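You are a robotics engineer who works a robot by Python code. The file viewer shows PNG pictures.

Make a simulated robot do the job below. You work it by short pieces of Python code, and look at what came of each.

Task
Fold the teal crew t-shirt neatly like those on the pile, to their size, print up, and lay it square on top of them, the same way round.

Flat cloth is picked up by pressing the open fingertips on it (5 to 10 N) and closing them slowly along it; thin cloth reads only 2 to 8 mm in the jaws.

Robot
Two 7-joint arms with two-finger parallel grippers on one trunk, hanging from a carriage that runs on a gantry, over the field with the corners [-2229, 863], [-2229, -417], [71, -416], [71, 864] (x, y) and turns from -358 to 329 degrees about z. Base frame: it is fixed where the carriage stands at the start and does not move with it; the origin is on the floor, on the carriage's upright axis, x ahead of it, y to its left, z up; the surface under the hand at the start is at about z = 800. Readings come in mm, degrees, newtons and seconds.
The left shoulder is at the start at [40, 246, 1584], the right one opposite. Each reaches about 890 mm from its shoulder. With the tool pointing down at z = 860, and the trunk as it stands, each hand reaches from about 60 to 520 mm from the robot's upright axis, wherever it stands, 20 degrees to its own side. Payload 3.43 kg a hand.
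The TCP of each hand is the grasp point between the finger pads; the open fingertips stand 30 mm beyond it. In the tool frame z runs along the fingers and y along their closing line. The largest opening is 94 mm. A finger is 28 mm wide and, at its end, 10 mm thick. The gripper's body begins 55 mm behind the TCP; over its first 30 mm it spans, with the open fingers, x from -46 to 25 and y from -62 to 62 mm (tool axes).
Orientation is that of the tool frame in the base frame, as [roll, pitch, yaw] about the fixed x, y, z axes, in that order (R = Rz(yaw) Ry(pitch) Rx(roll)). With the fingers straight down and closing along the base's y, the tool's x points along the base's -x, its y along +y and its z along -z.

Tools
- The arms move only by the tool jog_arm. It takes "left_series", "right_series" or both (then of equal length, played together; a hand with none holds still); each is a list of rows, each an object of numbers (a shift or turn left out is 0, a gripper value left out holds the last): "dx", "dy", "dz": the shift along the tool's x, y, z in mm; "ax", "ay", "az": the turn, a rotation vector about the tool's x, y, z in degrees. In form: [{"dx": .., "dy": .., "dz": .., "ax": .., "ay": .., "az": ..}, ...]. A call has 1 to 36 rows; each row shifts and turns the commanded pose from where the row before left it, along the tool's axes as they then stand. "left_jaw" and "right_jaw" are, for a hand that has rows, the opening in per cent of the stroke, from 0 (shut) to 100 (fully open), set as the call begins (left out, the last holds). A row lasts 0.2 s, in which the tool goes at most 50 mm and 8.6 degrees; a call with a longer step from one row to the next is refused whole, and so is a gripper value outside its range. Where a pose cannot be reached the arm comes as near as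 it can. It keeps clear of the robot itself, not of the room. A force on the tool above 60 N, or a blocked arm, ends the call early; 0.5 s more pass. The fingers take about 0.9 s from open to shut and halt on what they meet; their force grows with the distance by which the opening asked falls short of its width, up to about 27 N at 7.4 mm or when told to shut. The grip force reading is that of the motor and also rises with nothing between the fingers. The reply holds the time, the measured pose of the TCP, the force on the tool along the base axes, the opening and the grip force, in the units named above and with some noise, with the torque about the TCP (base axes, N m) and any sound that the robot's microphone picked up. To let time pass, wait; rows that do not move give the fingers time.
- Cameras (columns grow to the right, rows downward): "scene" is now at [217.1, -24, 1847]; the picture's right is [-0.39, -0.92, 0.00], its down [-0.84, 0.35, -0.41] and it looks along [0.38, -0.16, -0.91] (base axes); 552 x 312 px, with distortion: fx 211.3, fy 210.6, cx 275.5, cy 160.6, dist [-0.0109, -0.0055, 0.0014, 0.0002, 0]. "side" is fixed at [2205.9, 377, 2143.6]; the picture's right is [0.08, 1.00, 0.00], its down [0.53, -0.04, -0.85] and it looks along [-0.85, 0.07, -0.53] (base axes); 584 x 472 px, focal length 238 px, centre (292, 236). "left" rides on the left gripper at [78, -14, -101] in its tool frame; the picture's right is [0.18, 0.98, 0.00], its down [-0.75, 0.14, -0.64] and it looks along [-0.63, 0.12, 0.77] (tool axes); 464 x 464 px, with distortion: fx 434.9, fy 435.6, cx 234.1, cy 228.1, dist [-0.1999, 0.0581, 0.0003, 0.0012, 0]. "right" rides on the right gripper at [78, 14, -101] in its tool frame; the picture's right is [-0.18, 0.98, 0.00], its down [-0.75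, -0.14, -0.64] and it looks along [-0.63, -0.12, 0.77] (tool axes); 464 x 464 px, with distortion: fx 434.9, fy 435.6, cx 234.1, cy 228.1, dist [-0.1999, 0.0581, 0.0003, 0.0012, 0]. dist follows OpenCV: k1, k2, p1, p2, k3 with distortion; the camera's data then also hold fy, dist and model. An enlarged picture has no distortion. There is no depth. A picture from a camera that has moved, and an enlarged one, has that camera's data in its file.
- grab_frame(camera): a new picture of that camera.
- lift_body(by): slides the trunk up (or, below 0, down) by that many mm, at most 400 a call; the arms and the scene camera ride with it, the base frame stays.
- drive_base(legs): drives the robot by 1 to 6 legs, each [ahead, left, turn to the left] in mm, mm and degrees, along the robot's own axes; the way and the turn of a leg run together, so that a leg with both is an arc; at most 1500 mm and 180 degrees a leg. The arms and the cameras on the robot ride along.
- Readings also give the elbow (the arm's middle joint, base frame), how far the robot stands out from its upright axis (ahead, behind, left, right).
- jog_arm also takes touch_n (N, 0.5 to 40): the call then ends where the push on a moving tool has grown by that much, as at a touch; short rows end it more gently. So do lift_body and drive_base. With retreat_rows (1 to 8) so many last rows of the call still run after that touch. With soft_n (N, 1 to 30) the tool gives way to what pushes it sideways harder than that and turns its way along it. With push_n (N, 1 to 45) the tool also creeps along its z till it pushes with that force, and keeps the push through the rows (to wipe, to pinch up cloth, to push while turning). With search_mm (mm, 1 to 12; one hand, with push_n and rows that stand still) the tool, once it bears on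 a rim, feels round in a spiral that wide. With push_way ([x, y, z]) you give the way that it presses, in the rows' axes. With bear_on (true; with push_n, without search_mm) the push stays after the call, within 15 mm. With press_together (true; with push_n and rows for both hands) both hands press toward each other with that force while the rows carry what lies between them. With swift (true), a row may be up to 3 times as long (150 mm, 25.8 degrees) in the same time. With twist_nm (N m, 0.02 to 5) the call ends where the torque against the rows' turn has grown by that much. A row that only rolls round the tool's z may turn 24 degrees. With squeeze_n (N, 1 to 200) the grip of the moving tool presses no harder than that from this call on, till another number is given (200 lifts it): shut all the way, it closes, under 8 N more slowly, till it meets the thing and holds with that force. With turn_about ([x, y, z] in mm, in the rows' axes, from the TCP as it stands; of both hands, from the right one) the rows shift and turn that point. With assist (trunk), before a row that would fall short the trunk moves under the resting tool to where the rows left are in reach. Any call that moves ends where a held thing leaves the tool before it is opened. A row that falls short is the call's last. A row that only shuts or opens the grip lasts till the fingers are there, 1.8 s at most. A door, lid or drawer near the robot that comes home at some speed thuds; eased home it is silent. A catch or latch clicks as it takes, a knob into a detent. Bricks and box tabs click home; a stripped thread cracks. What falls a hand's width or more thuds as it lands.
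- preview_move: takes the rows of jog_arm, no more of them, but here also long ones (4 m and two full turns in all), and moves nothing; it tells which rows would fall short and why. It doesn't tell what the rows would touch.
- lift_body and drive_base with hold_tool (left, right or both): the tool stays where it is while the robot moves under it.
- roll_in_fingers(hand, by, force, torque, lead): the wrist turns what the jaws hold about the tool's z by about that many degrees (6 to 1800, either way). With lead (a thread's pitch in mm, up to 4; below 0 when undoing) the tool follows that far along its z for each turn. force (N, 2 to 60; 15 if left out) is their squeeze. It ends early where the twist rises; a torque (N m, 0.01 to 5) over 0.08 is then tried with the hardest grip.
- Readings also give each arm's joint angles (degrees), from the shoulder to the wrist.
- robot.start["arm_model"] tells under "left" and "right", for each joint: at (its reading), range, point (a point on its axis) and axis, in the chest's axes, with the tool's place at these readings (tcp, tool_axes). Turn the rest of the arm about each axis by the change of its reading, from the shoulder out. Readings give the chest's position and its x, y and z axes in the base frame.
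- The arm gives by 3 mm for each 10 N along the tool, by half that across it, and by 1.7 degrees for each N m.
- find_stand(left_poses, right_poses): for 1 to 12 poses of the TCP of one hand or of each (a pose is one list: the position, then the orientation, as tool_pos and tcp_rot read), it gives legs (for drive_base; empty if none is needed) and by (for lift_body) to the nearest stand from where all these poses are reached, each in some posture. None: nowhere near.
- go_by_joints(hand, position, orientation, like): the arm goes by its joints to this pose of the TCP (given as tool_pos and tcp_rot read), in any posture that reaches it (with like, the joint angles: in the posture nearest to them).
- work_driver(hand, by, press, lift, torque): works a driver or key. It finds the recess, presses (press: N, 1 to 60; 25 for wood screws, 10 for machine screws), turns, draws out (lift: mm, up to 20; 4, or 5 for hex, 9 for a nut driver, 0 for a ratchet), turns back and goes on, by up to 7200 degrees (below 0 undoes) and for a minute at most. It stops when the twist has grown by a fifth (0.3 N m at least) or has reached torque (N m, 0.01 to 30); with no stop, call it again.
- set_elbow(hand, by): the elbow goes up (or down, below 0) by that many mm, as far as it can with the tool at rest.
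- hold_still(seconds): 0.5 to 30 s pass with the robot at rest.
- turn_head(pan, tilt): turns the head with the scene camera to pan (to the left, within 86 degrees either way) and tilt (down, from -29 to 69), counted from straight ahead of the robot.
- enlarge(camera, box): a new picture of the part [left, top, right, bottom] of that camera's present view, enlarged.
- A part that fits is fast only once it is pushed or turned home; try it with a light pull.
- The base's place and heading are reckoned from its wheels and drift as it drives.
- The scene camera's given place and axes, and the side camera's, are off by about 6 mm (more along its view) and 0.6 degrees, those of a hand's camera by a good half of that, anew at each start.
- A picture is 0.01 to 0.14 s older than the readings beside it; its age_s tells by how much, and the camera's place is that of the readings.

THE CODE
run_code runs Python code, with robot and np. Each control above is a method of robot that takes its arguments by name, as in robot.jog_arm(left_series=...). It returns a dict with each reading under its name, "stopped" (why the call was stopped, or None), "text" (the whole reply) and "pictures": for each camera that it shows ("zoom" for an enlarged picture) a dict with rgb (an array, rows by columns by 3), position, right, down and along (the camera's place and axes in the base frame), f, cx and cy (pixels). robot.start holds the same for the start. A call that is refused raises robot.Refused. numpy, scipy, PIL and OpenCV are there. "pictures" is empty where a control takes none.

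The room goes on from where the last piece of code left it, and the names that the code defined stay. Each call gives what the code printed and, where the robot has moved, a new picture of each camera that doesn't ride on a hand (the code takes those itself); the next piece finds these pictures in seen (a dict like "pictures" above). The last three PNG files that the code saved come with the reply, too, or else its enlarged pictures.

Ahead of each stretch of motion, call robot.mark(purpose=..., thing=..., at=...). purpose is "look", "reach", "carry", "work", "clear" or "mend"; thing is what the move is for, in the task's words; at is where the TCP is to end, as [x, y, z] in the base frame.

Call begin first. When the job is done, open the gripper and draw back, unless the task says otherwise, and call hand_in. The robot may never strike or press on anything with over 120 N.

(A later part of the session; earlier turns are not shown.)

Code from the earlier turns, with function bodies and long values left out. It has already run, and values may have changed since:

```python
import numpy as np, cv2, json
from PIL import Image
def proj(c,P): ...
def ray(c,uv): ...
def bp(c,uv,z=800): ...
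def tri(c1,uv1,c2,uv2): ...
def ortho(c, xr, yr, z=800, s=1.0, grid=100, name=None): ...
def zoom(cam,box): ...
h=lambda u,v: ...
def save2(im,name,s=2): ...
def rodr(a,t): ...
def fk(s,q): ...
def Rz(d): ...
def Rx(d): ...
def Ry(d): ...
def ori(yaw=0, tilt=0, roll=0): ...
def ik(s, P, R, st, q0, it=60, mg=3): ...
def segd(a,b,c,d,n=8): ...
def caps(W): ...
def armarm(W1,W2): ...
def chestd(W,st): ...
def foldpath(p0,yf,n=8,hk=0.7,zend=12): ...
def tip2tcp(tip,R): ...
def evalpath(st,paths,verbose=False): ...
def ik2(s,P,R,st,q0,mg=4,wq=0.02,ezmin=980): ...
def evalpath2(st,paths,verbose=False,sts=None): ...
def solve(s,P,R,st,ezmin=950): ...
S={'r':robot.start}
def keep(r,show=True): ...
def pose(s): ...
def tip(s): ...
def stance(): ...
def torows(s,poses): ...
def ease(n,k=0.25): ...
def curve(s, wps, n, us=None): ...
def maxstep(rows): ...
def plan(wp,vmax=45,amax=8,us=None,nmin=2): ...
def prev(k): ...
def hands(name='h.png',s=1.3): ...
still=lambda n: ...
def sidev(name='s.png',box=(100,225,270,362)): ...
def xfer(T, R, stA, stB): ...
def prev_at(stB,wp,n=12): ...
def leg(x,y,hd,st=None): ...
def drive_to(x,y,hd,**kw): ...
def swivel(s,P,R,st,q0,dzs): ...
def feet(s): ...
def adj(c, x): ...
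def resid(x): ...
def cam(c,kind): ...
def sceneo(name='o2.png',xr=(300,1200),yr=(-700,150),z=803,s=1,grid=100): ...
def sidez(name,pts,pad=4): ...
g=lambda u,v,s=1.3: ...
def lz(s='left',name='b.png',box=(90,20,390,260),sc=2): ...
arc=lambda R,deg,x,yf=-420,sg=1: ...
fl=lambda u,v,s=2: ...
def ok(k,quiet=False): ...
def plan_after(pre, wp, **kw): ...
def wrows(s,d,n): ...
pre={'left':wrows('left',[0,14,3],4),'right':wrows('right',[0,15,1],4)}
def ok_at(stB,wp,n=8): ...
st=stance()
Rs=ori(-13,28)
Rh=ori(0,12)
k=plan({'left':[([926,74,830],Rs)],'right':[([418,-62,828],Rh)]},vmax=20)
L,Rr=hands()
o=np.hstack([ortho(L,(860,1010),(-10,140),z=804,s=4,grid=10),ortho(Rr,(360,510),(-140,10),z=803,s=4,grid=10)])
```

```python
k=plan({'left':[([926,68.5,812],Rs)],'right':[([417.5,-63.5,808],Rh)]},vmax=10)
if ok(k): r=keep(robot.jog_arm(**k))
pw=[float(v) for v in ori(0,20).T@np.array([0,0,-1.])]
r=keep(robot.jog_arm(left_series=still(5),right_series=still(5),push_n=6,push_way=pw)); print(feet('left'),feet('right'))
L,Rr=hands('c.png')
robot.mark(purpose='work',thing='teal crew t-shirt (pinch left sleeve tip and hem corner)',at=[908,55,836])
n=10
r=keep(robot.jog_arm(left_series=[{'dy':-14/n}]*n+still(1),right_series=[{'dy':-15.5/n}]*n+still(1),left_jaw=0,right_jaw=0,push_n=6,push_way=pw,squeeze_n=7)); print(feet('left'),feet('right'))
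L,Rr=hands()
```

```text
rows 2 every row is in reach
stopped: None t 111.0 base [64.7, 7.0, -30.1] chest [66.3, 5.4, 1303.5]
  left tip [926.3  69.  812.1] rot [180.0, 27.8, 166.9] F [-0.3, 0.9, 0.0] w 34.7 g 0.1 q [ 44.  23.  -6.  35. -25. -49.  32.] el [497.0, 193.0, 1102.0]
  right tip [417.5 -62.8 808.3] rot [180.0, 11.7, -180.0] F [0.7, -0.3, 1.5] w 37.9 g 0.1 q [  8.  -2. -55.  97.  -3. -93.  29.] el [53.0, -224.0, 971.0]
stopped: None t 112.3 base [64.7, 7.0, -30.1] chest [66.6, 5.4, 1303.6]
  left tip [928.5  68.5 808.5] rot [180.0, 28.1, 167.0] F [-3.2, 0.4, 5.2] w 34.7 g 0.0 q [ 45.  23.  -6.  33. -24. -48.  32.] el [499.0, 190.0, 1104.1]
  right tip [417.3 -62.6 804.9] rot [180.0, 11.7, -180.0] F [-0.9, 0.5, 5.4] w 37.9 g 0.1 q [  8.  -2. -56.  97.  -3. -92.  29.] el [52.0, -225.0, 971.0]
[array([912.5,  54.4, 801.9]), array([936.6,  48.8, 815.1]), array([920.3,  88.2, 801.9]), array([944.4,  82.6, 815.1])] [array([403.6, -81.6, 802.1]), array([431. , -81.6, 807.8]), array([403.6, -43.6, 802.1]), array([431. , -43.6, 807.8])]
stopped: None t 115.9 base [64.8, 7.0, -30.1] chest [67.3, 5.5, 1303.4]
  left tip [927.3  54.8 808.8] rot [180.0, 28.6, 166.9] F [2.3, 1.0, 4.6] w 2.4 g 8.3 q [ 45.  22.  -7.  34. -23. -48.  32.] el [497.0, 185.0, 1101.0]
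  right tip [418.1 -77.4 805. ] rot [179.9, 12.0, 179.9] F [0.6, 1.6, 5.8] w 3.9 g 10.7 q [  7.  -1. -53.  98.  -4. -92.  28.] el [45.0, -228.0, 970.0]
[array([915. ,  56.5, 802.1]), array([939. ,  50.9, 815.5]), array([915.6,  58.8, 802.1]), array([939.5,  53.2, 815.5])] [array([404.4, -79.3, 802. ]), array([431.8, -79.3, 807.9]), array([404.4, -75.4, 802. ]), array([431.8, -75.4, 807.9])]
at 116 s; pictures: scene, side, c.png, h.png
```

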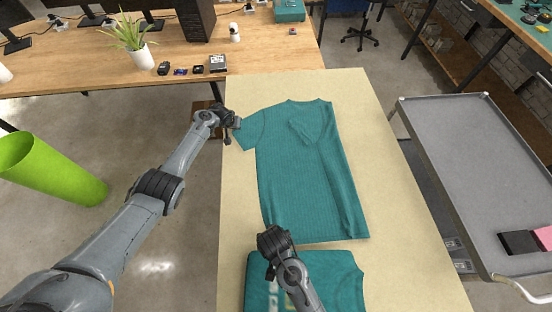

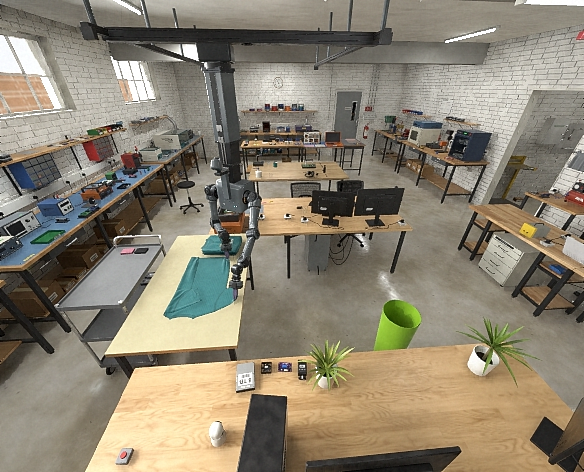

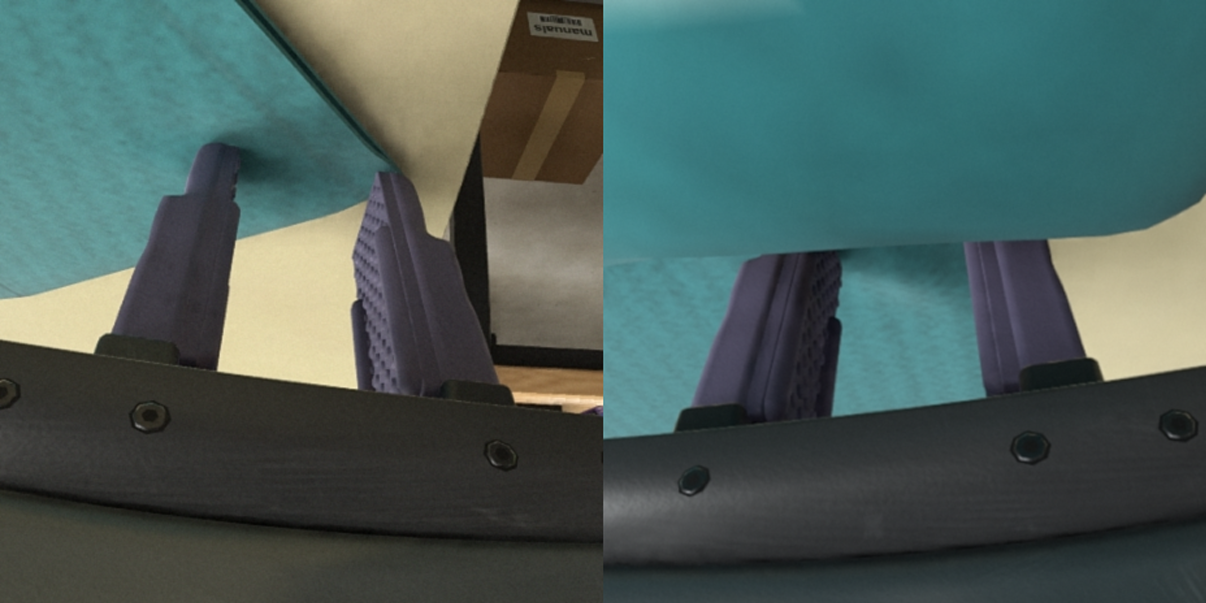

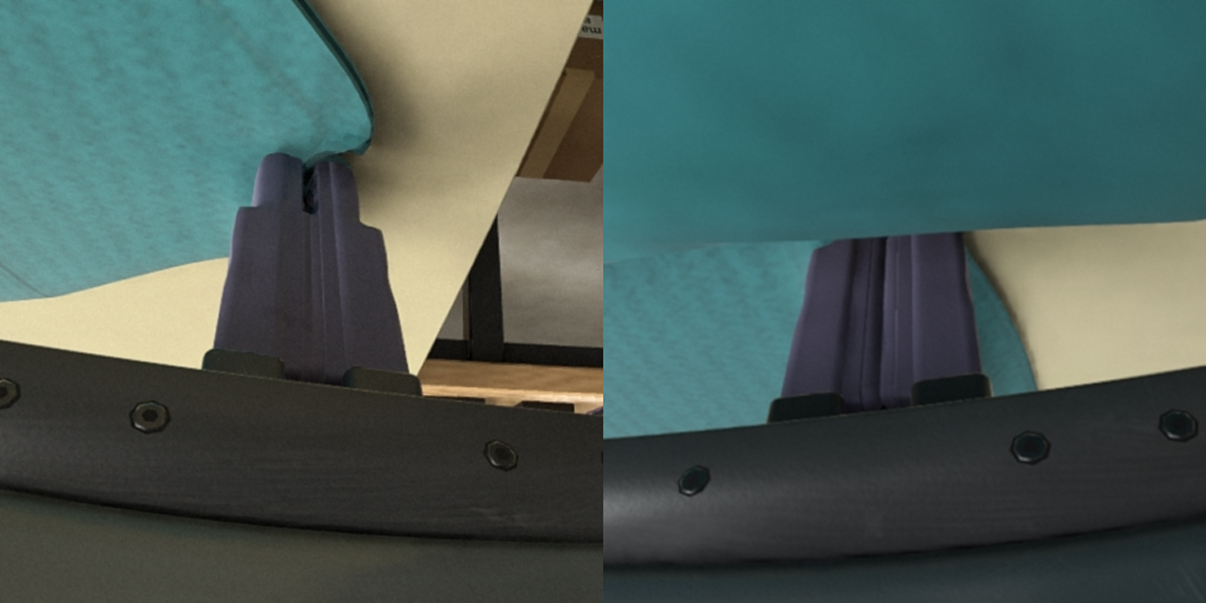

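```python
lz('left',box=(160,60,330,230))
sA=sidez('a.png',[[860,10,800],[980,10,800],[980,110,800],[860,110,850]],pad=2)
sB=sidez('c.png',[[380,-130,800],[520,-130,800],[520,-20,800],[380,-20,860]],pad=2)
```

```text
at 116 s; pictures: b.png, a.png, c.png
```

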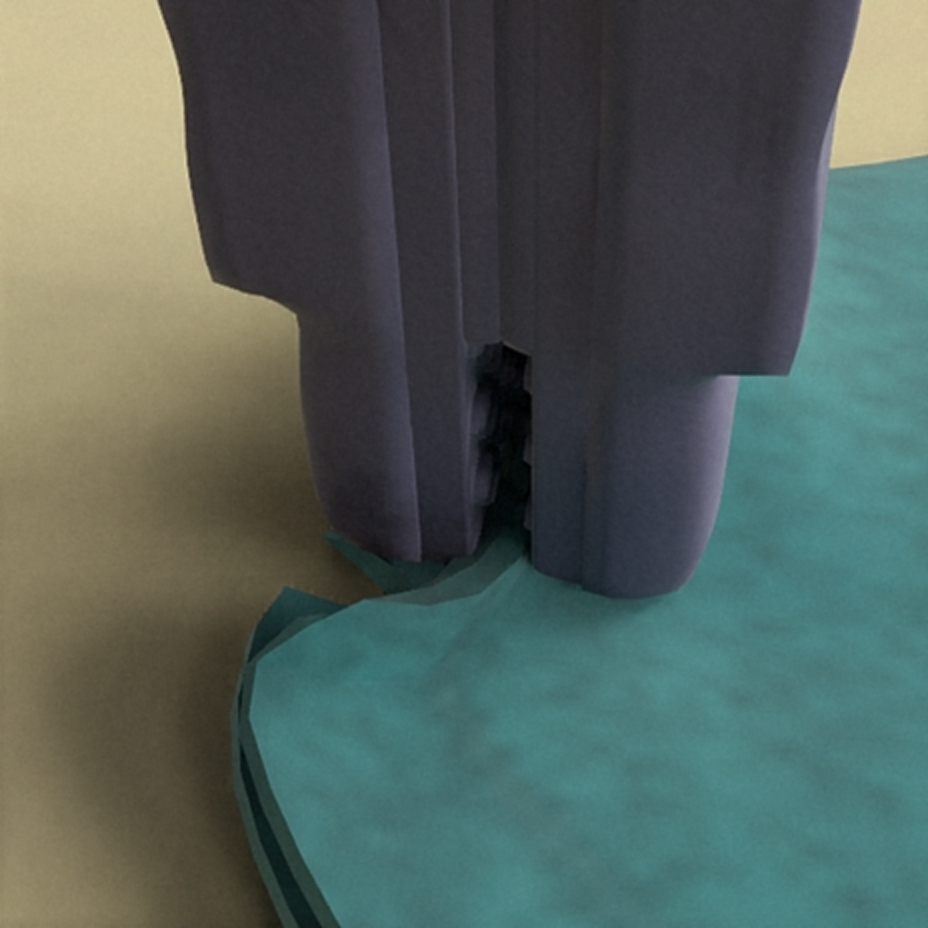

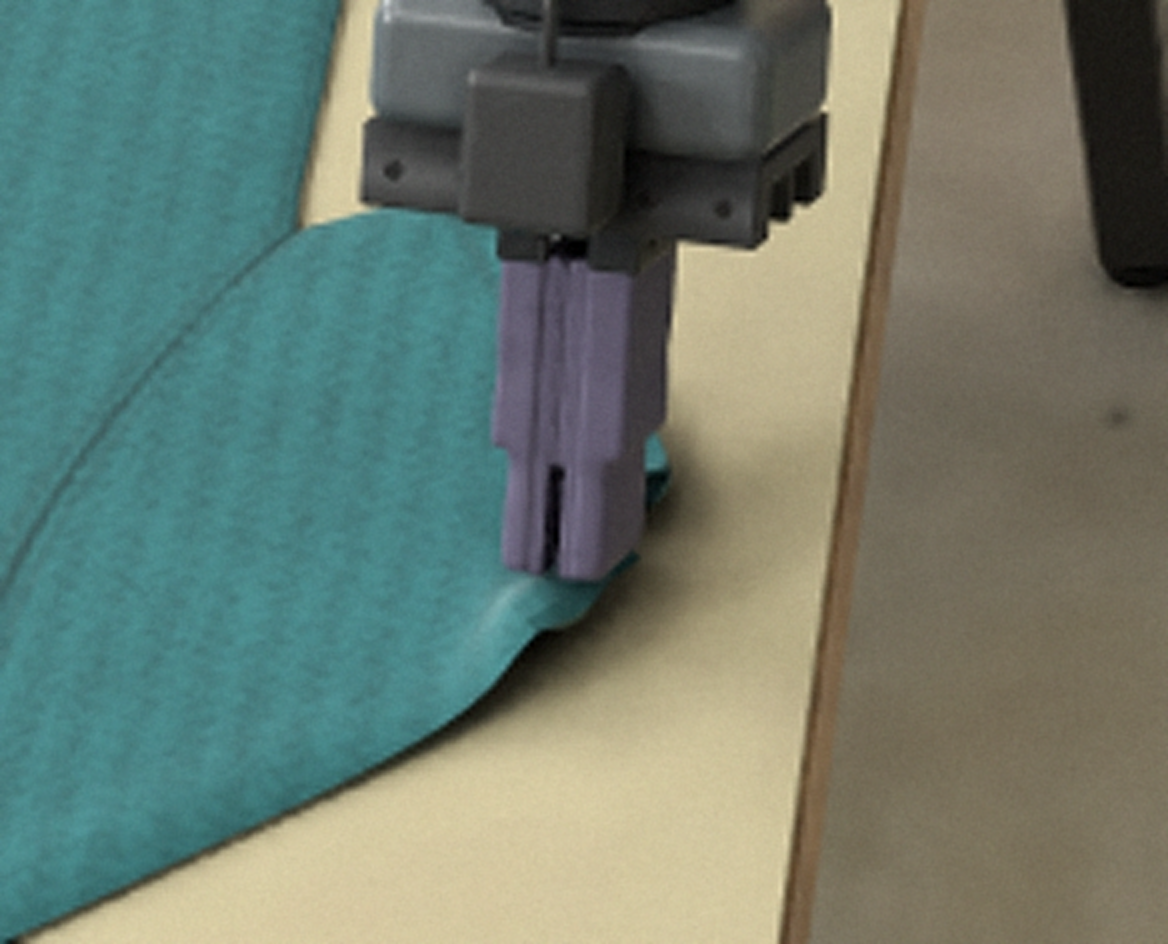

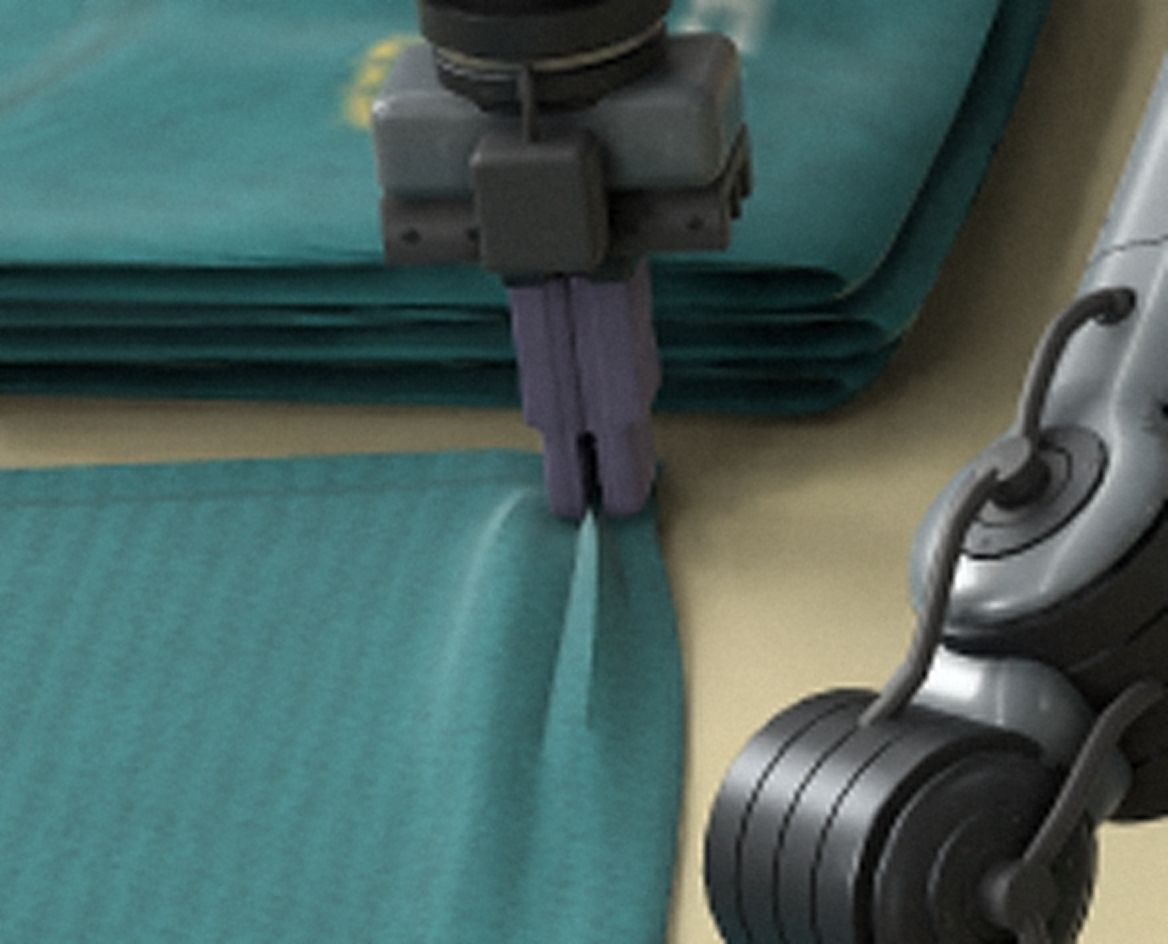

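```python
robot.mark(purpose='work',thing='teal crew t-shirt (fold left side in)',at=[905,-325,850])
k=plan({'left':[([928,40,836],Rs)],'right':[([419,-78,815],Rh)]},vmax=10)
k={a:still(2)+b for a,b in k.items()}
if ok(k): r=keep(robot.jog_arm(**k,left_jaw=0,right_jaw=0,squeeze_n=25))
lz('left',box=(140,20,350,230))
sA=sidez('a.png',[[860,-10,800],[980,-10,800],[980,110,800],[860,110,870]],pad=2)
sB=sidez('c.png',[[380,-130,800],[520,-130,800],[520,-20,800],[380,-20,860]],pad=2)
```

```text
rows 6 every row is in reach
stopped: None t 117.7 base [64.7, 7.0, -30.1] chest [66.3, 5.3, 1303.4]
  left tip [925.3  39.6 831.8] rot [-179.9, 27.6, 167.0] F [-0.2, -0.6, -1.9] w 2.2 g 8.4 q [ 45.  21.  -6.  38. -25. -53.  34.] el [498.0, 181.0, 1103.0]
  right tip [416.9 -79.2 812.2] rot [179.9, 12.0, 179.9] F [-0.6, -0.1, -1.6] w 3.2 g 27.2 q [  7.  -2. -53.  99.  -4. -93.  27.] el [46.0, -228.0, 970.0]
at 118 s; pictures: scene, side, b.png, a.png, c.png
```

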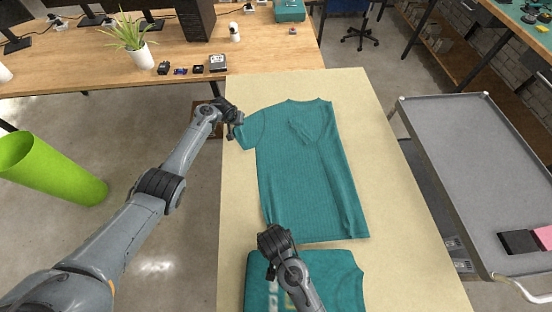

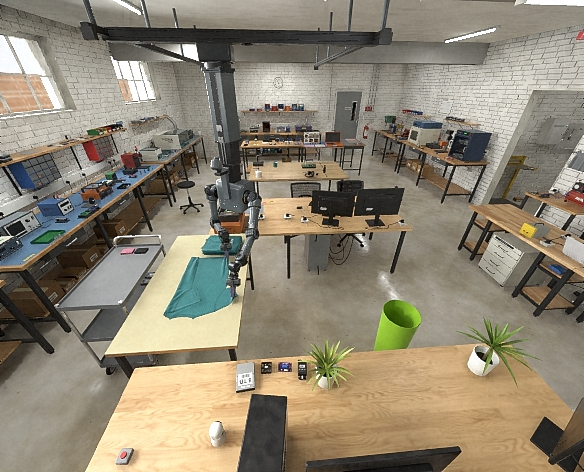

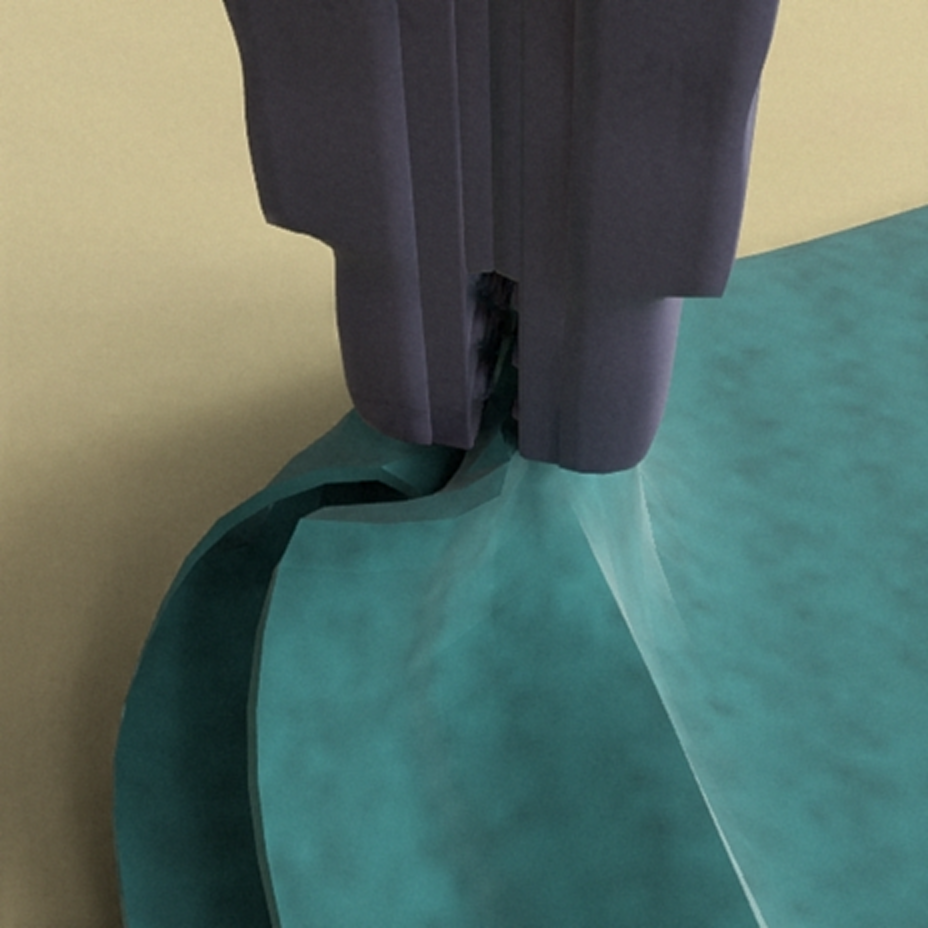

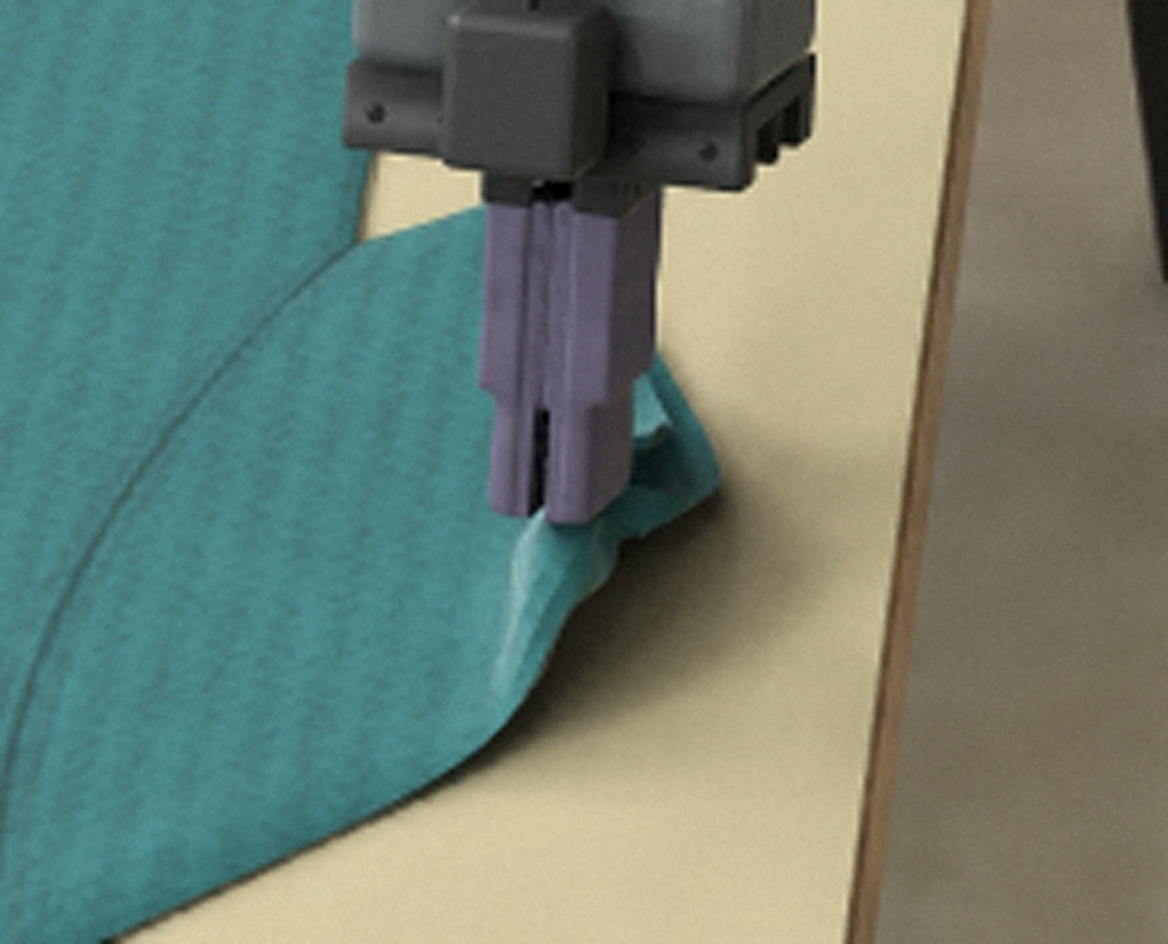

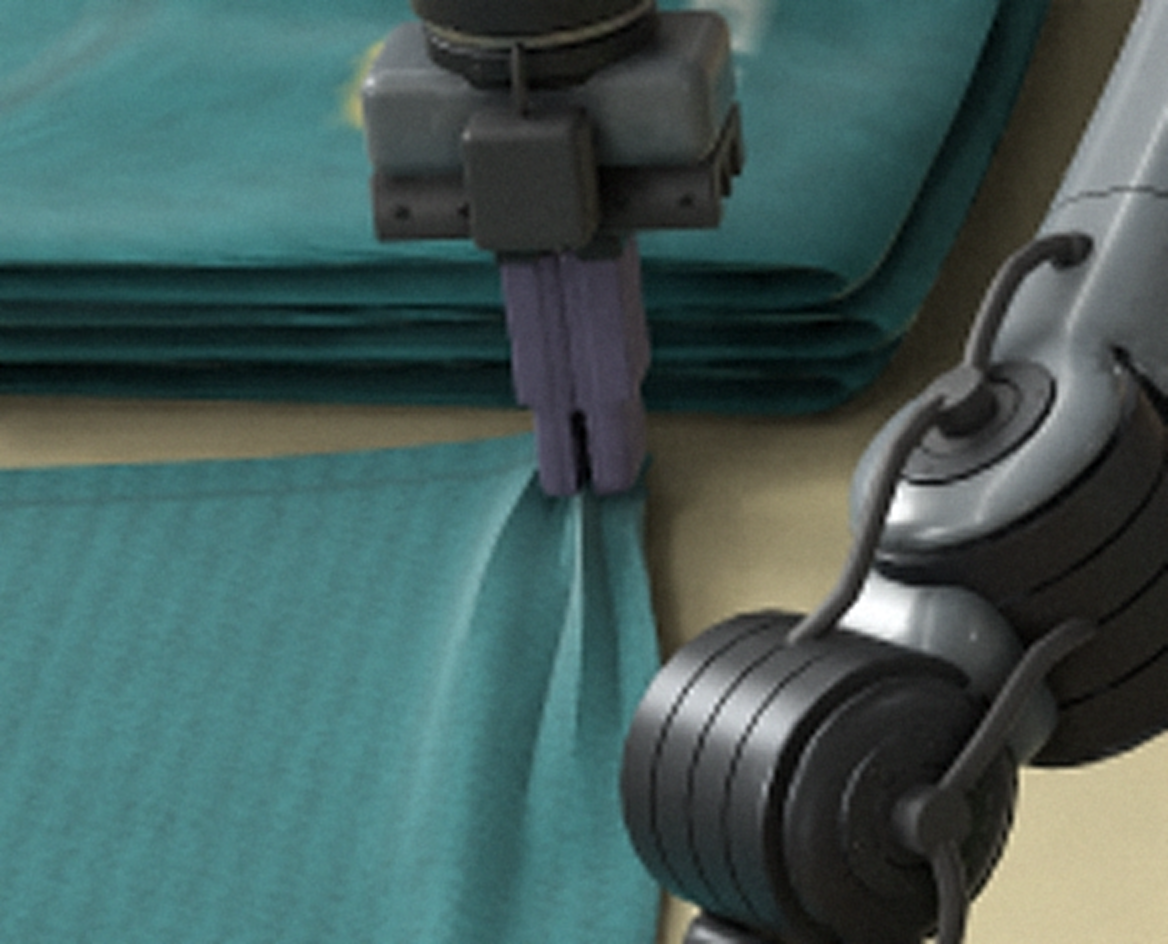

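```python
wp={'left':[([929,-15,895],ori(-11,29)),([930,-73,962],ori(-8,31))],'right':[([419,-80,818],Rh),([420,-81,824],Rh)]}
k=plan(wp,vmax=25,us=[0,0.5,1])
if ok(k):
    r=keep(robot.jog_arm(**k))
    sB=sidez('b.png',[[400,-420,800],[1100,-420,800],[1100,30,800],[800,0,1000],[400,0,900]])
    st=stance()
    r=keep(drive_to(st[0],st[1]-102,st[3]))
    sA=sidez('a.png',[[400,-420,800],[1100,-420,800],[1100,30,800],[800,0,1000],[400,0,900]])
    zz=sceneo()
```

```text
rows 9 every row is in reach
stopped: None t 120.1 base [64.7, 7.0, -30.1] chest [66.4, 5.4, 1303.5]
  left tip [930.5 -72.4 962.1] rot [179.8, 30.8, 172.0] F [-0.7, -1.4, -0.7] w 2.2 g 8.3 q [ 54.  14. -12.  46. -18. -69.  41.] el [509.0, 124.0, 1134.0]
  right tip [420.5 -80.8 823.6] rot [179.8, 12.0, 179.9] F [-0.7, 0.5, -0.8] w 3.2 g 27.2 q [  7.  -2. -52. 100.  -4. -95.  27.] el [49.0, -225.0, 971.0]
stopped: None t 122.4 base [66.2, -95.7, -29.7] chest [67.0, -95.6, 1303.5]
  left tip [ 931.1 -173.4  961.4] rot [179.8, 30.8, 172.0] F [0.2, -0.7, 0.6] w 2.2 g 8.7 q [ 54.  14. -12.  46. -18. -69.  41.] el [510.0, 22.0, 1134.0]
  right tip [ 421.1 -181.6  823.5] rot [179.8, 12.0, 179.9] F [-0.4, -2.3, 0.2] w 3.2 g 27.2 q [  7.  -2. -52. 100.  -4. -95.  27.] el [50.0, -327.0, 971.0]
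at 123 s; pictures: scene, side, b.png, a.png, o2.png
```

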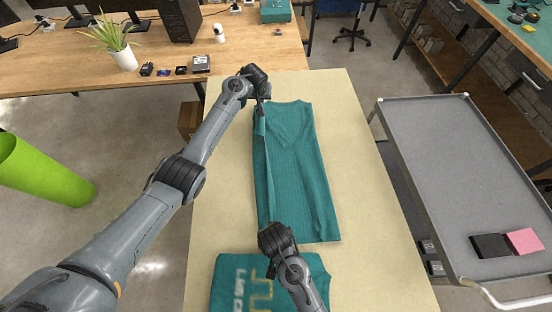

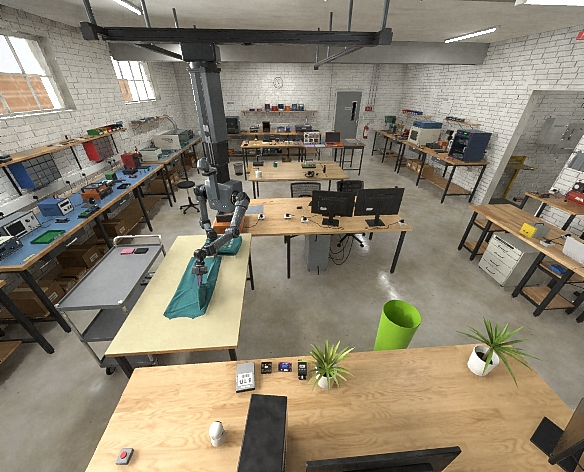

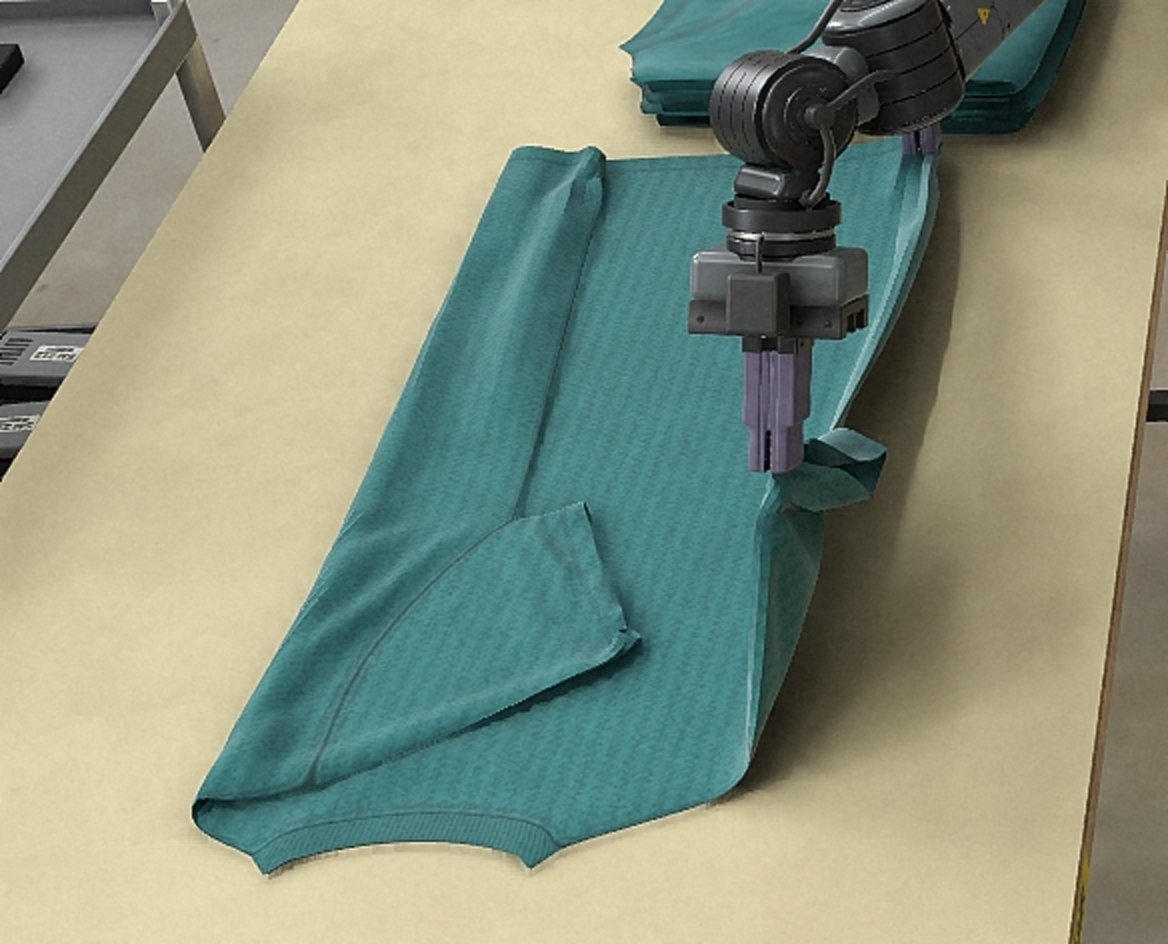

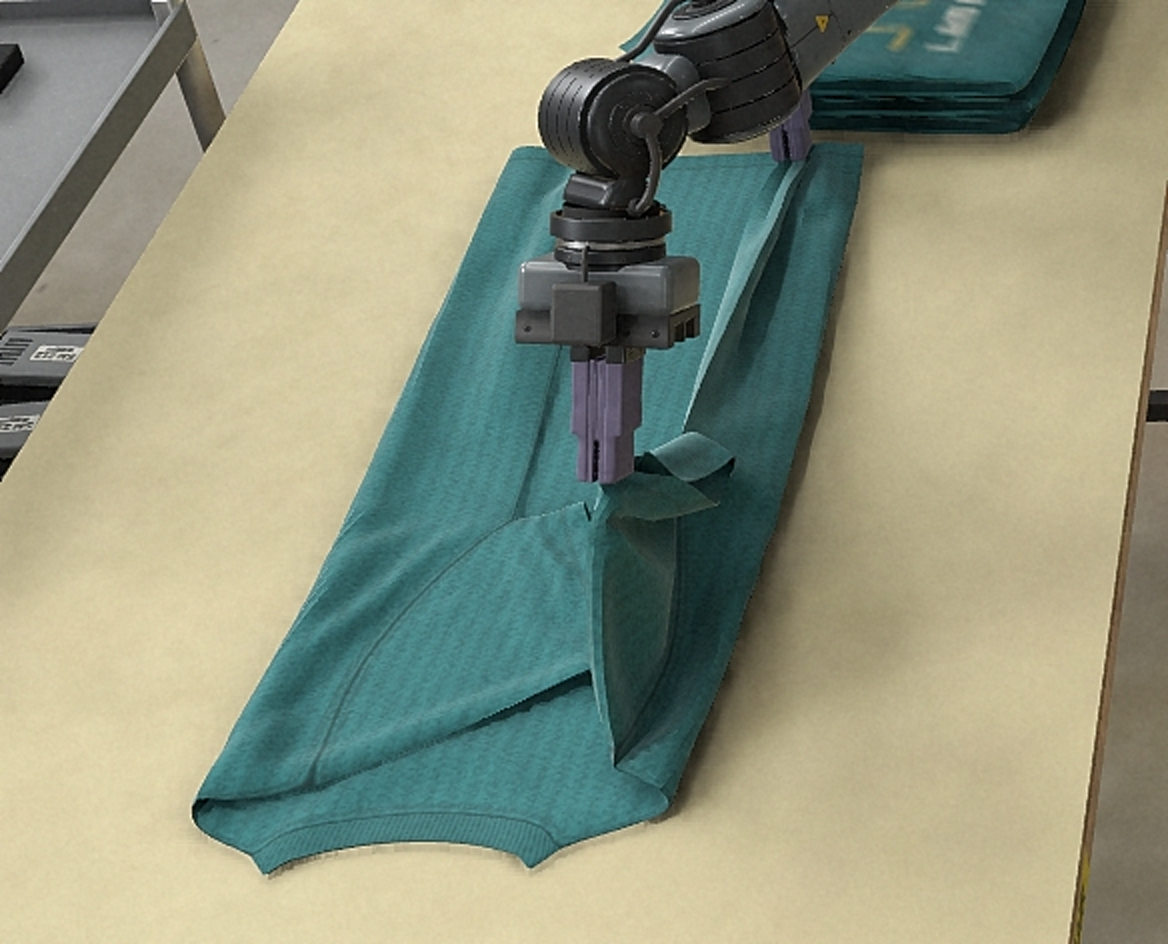

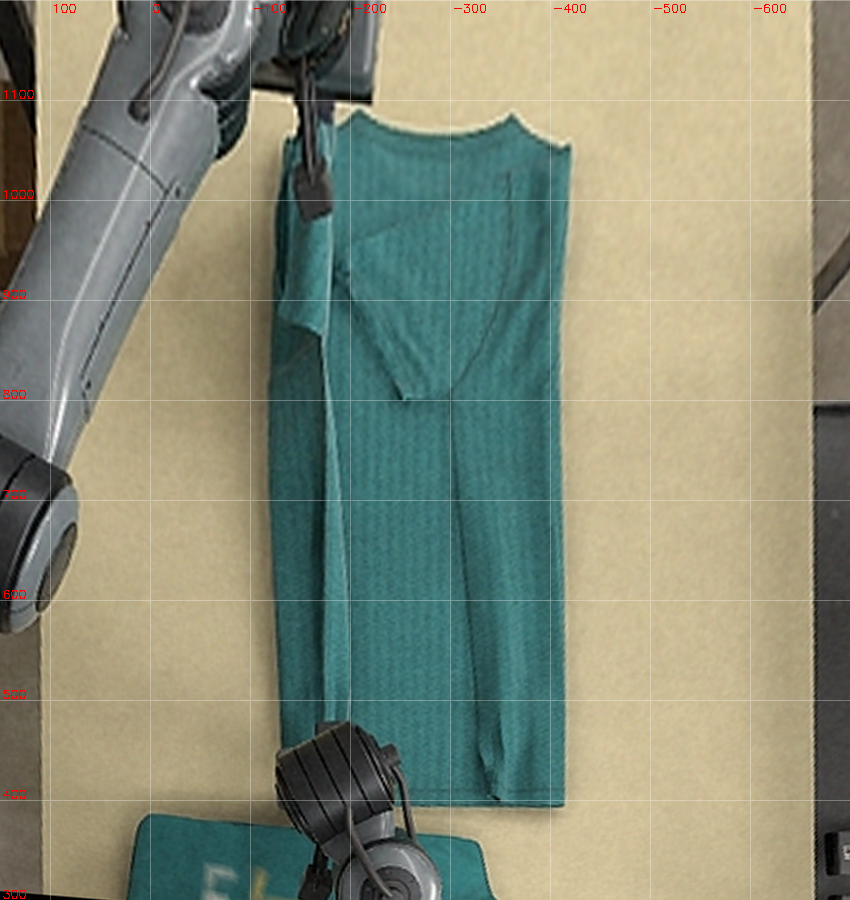

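```python
wp={'left':[([927,-213,938],ori(-11,34)),([924,-252,905],ori(-14,38))],'right':[([420,-194,821],Rh),([419,-205,814],Rh)]}
k=plan(wp,vmax=18,us=[0,0.5,1])
if ok(k):
    r=keep(robot.jog_arm(**k))
    sA=sidez('a.png',[[400,-420,800],[1100,-420,800],[1100,-50,800],[800,-100,1000],[400,-100,900]])
    zz=sceneo()
    Rr=robot.grab_frame(camera='right')['pictures']['right']; save2(Rr['rgb'][::-1,::-1].copy(),'b.png',1.6)
```

```text
rows 7 every row is in reach
stopped: None t 125.1 base [66.2, -95.9, -29.7] chest [67.1, -95.9, 1303.5]
  left tip [ 923.9 -252.4  905.3] rot [179.8, 38.0, 165.7] F [2.1, -0.3, 0.1] w 2.2 g 8.1 q [ 56.   8. -23.  33.  -8. -50.  38.] el [499.0, -17.0, 1138.0]
  right tip [ 419.4 -205.2  814.7] rot [179.8, 12.0, 179.9] F [-0.2, 2.6, 0.9] w 3.2 g 26.9 q [  5.  -1. -49. 101.  -5. -93.  24.] el [39.0, -331.0, 969.0]
at 126 s; pictures: scene, side, a.png, o2.png, b.png
```

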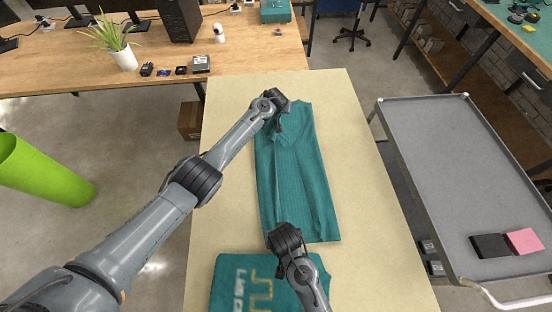

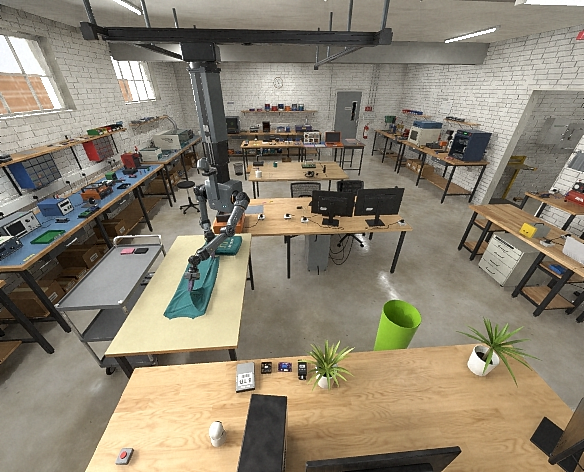

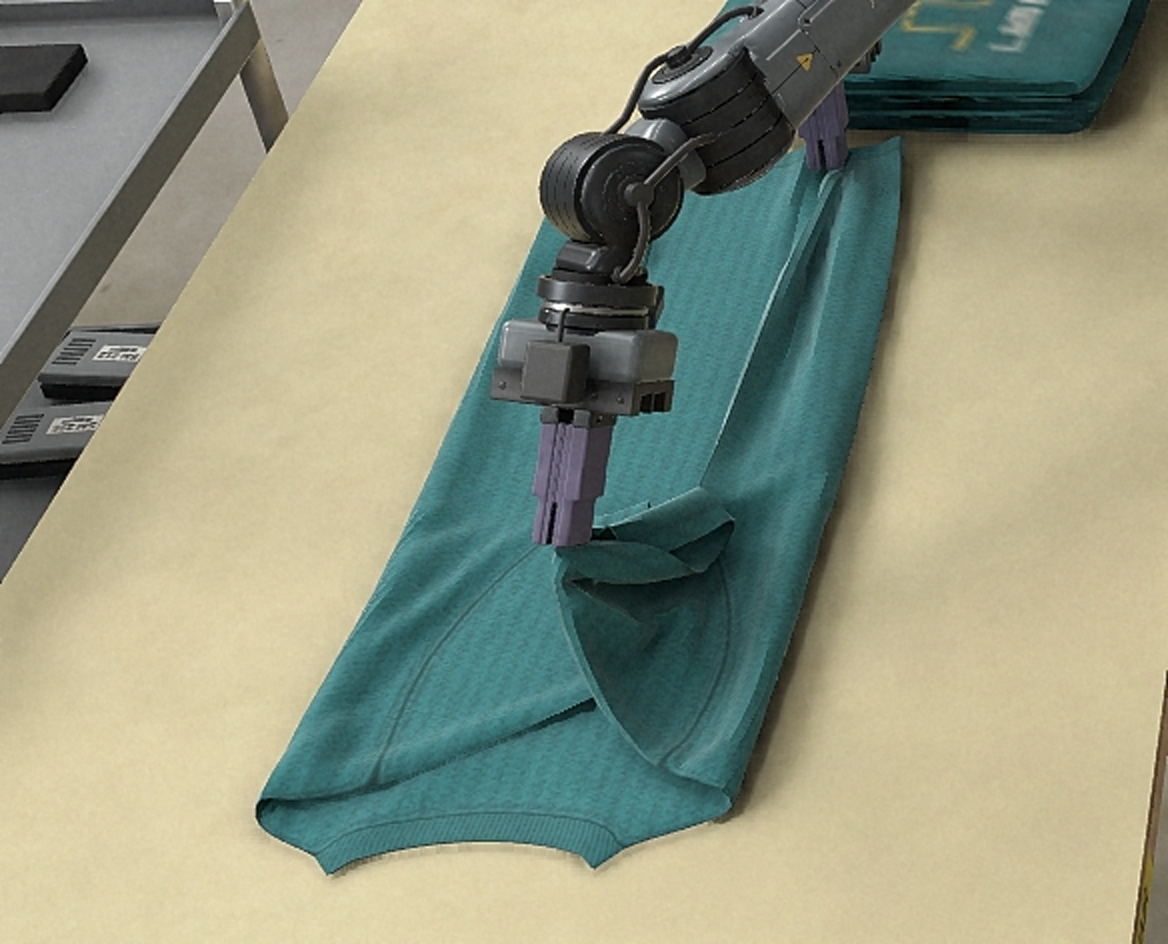

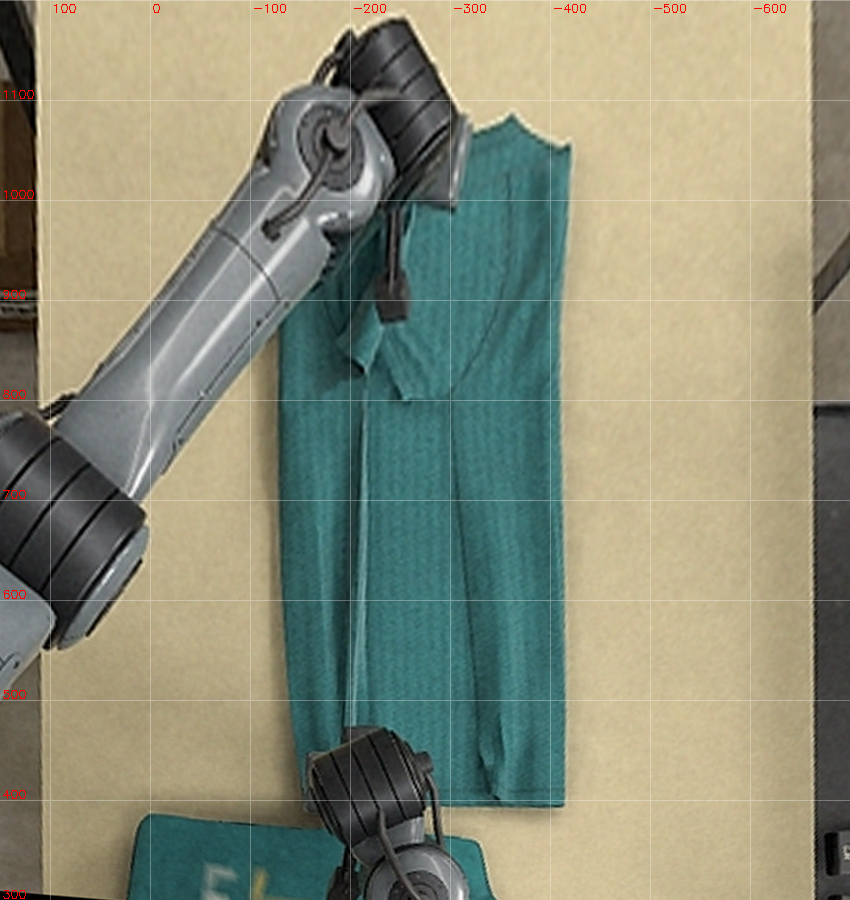

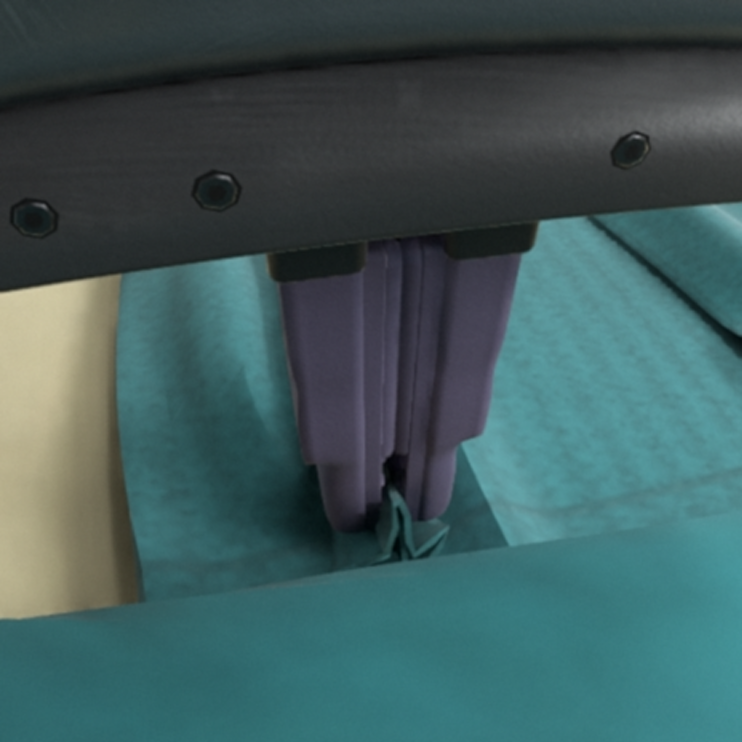

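```python
sA=sidez('a.png',[[380,-280,800],[520,-280,800],[520,-110,800],[380,-110,860]],pad=2)
z_=zoom('scene',[255,205,345,255]); save2(z_['rgb'],'c.png',2)
lz('right',box=(90,60,330,260))
```

```text
at 126 s; pictures: a.png, c.png, b.png
```

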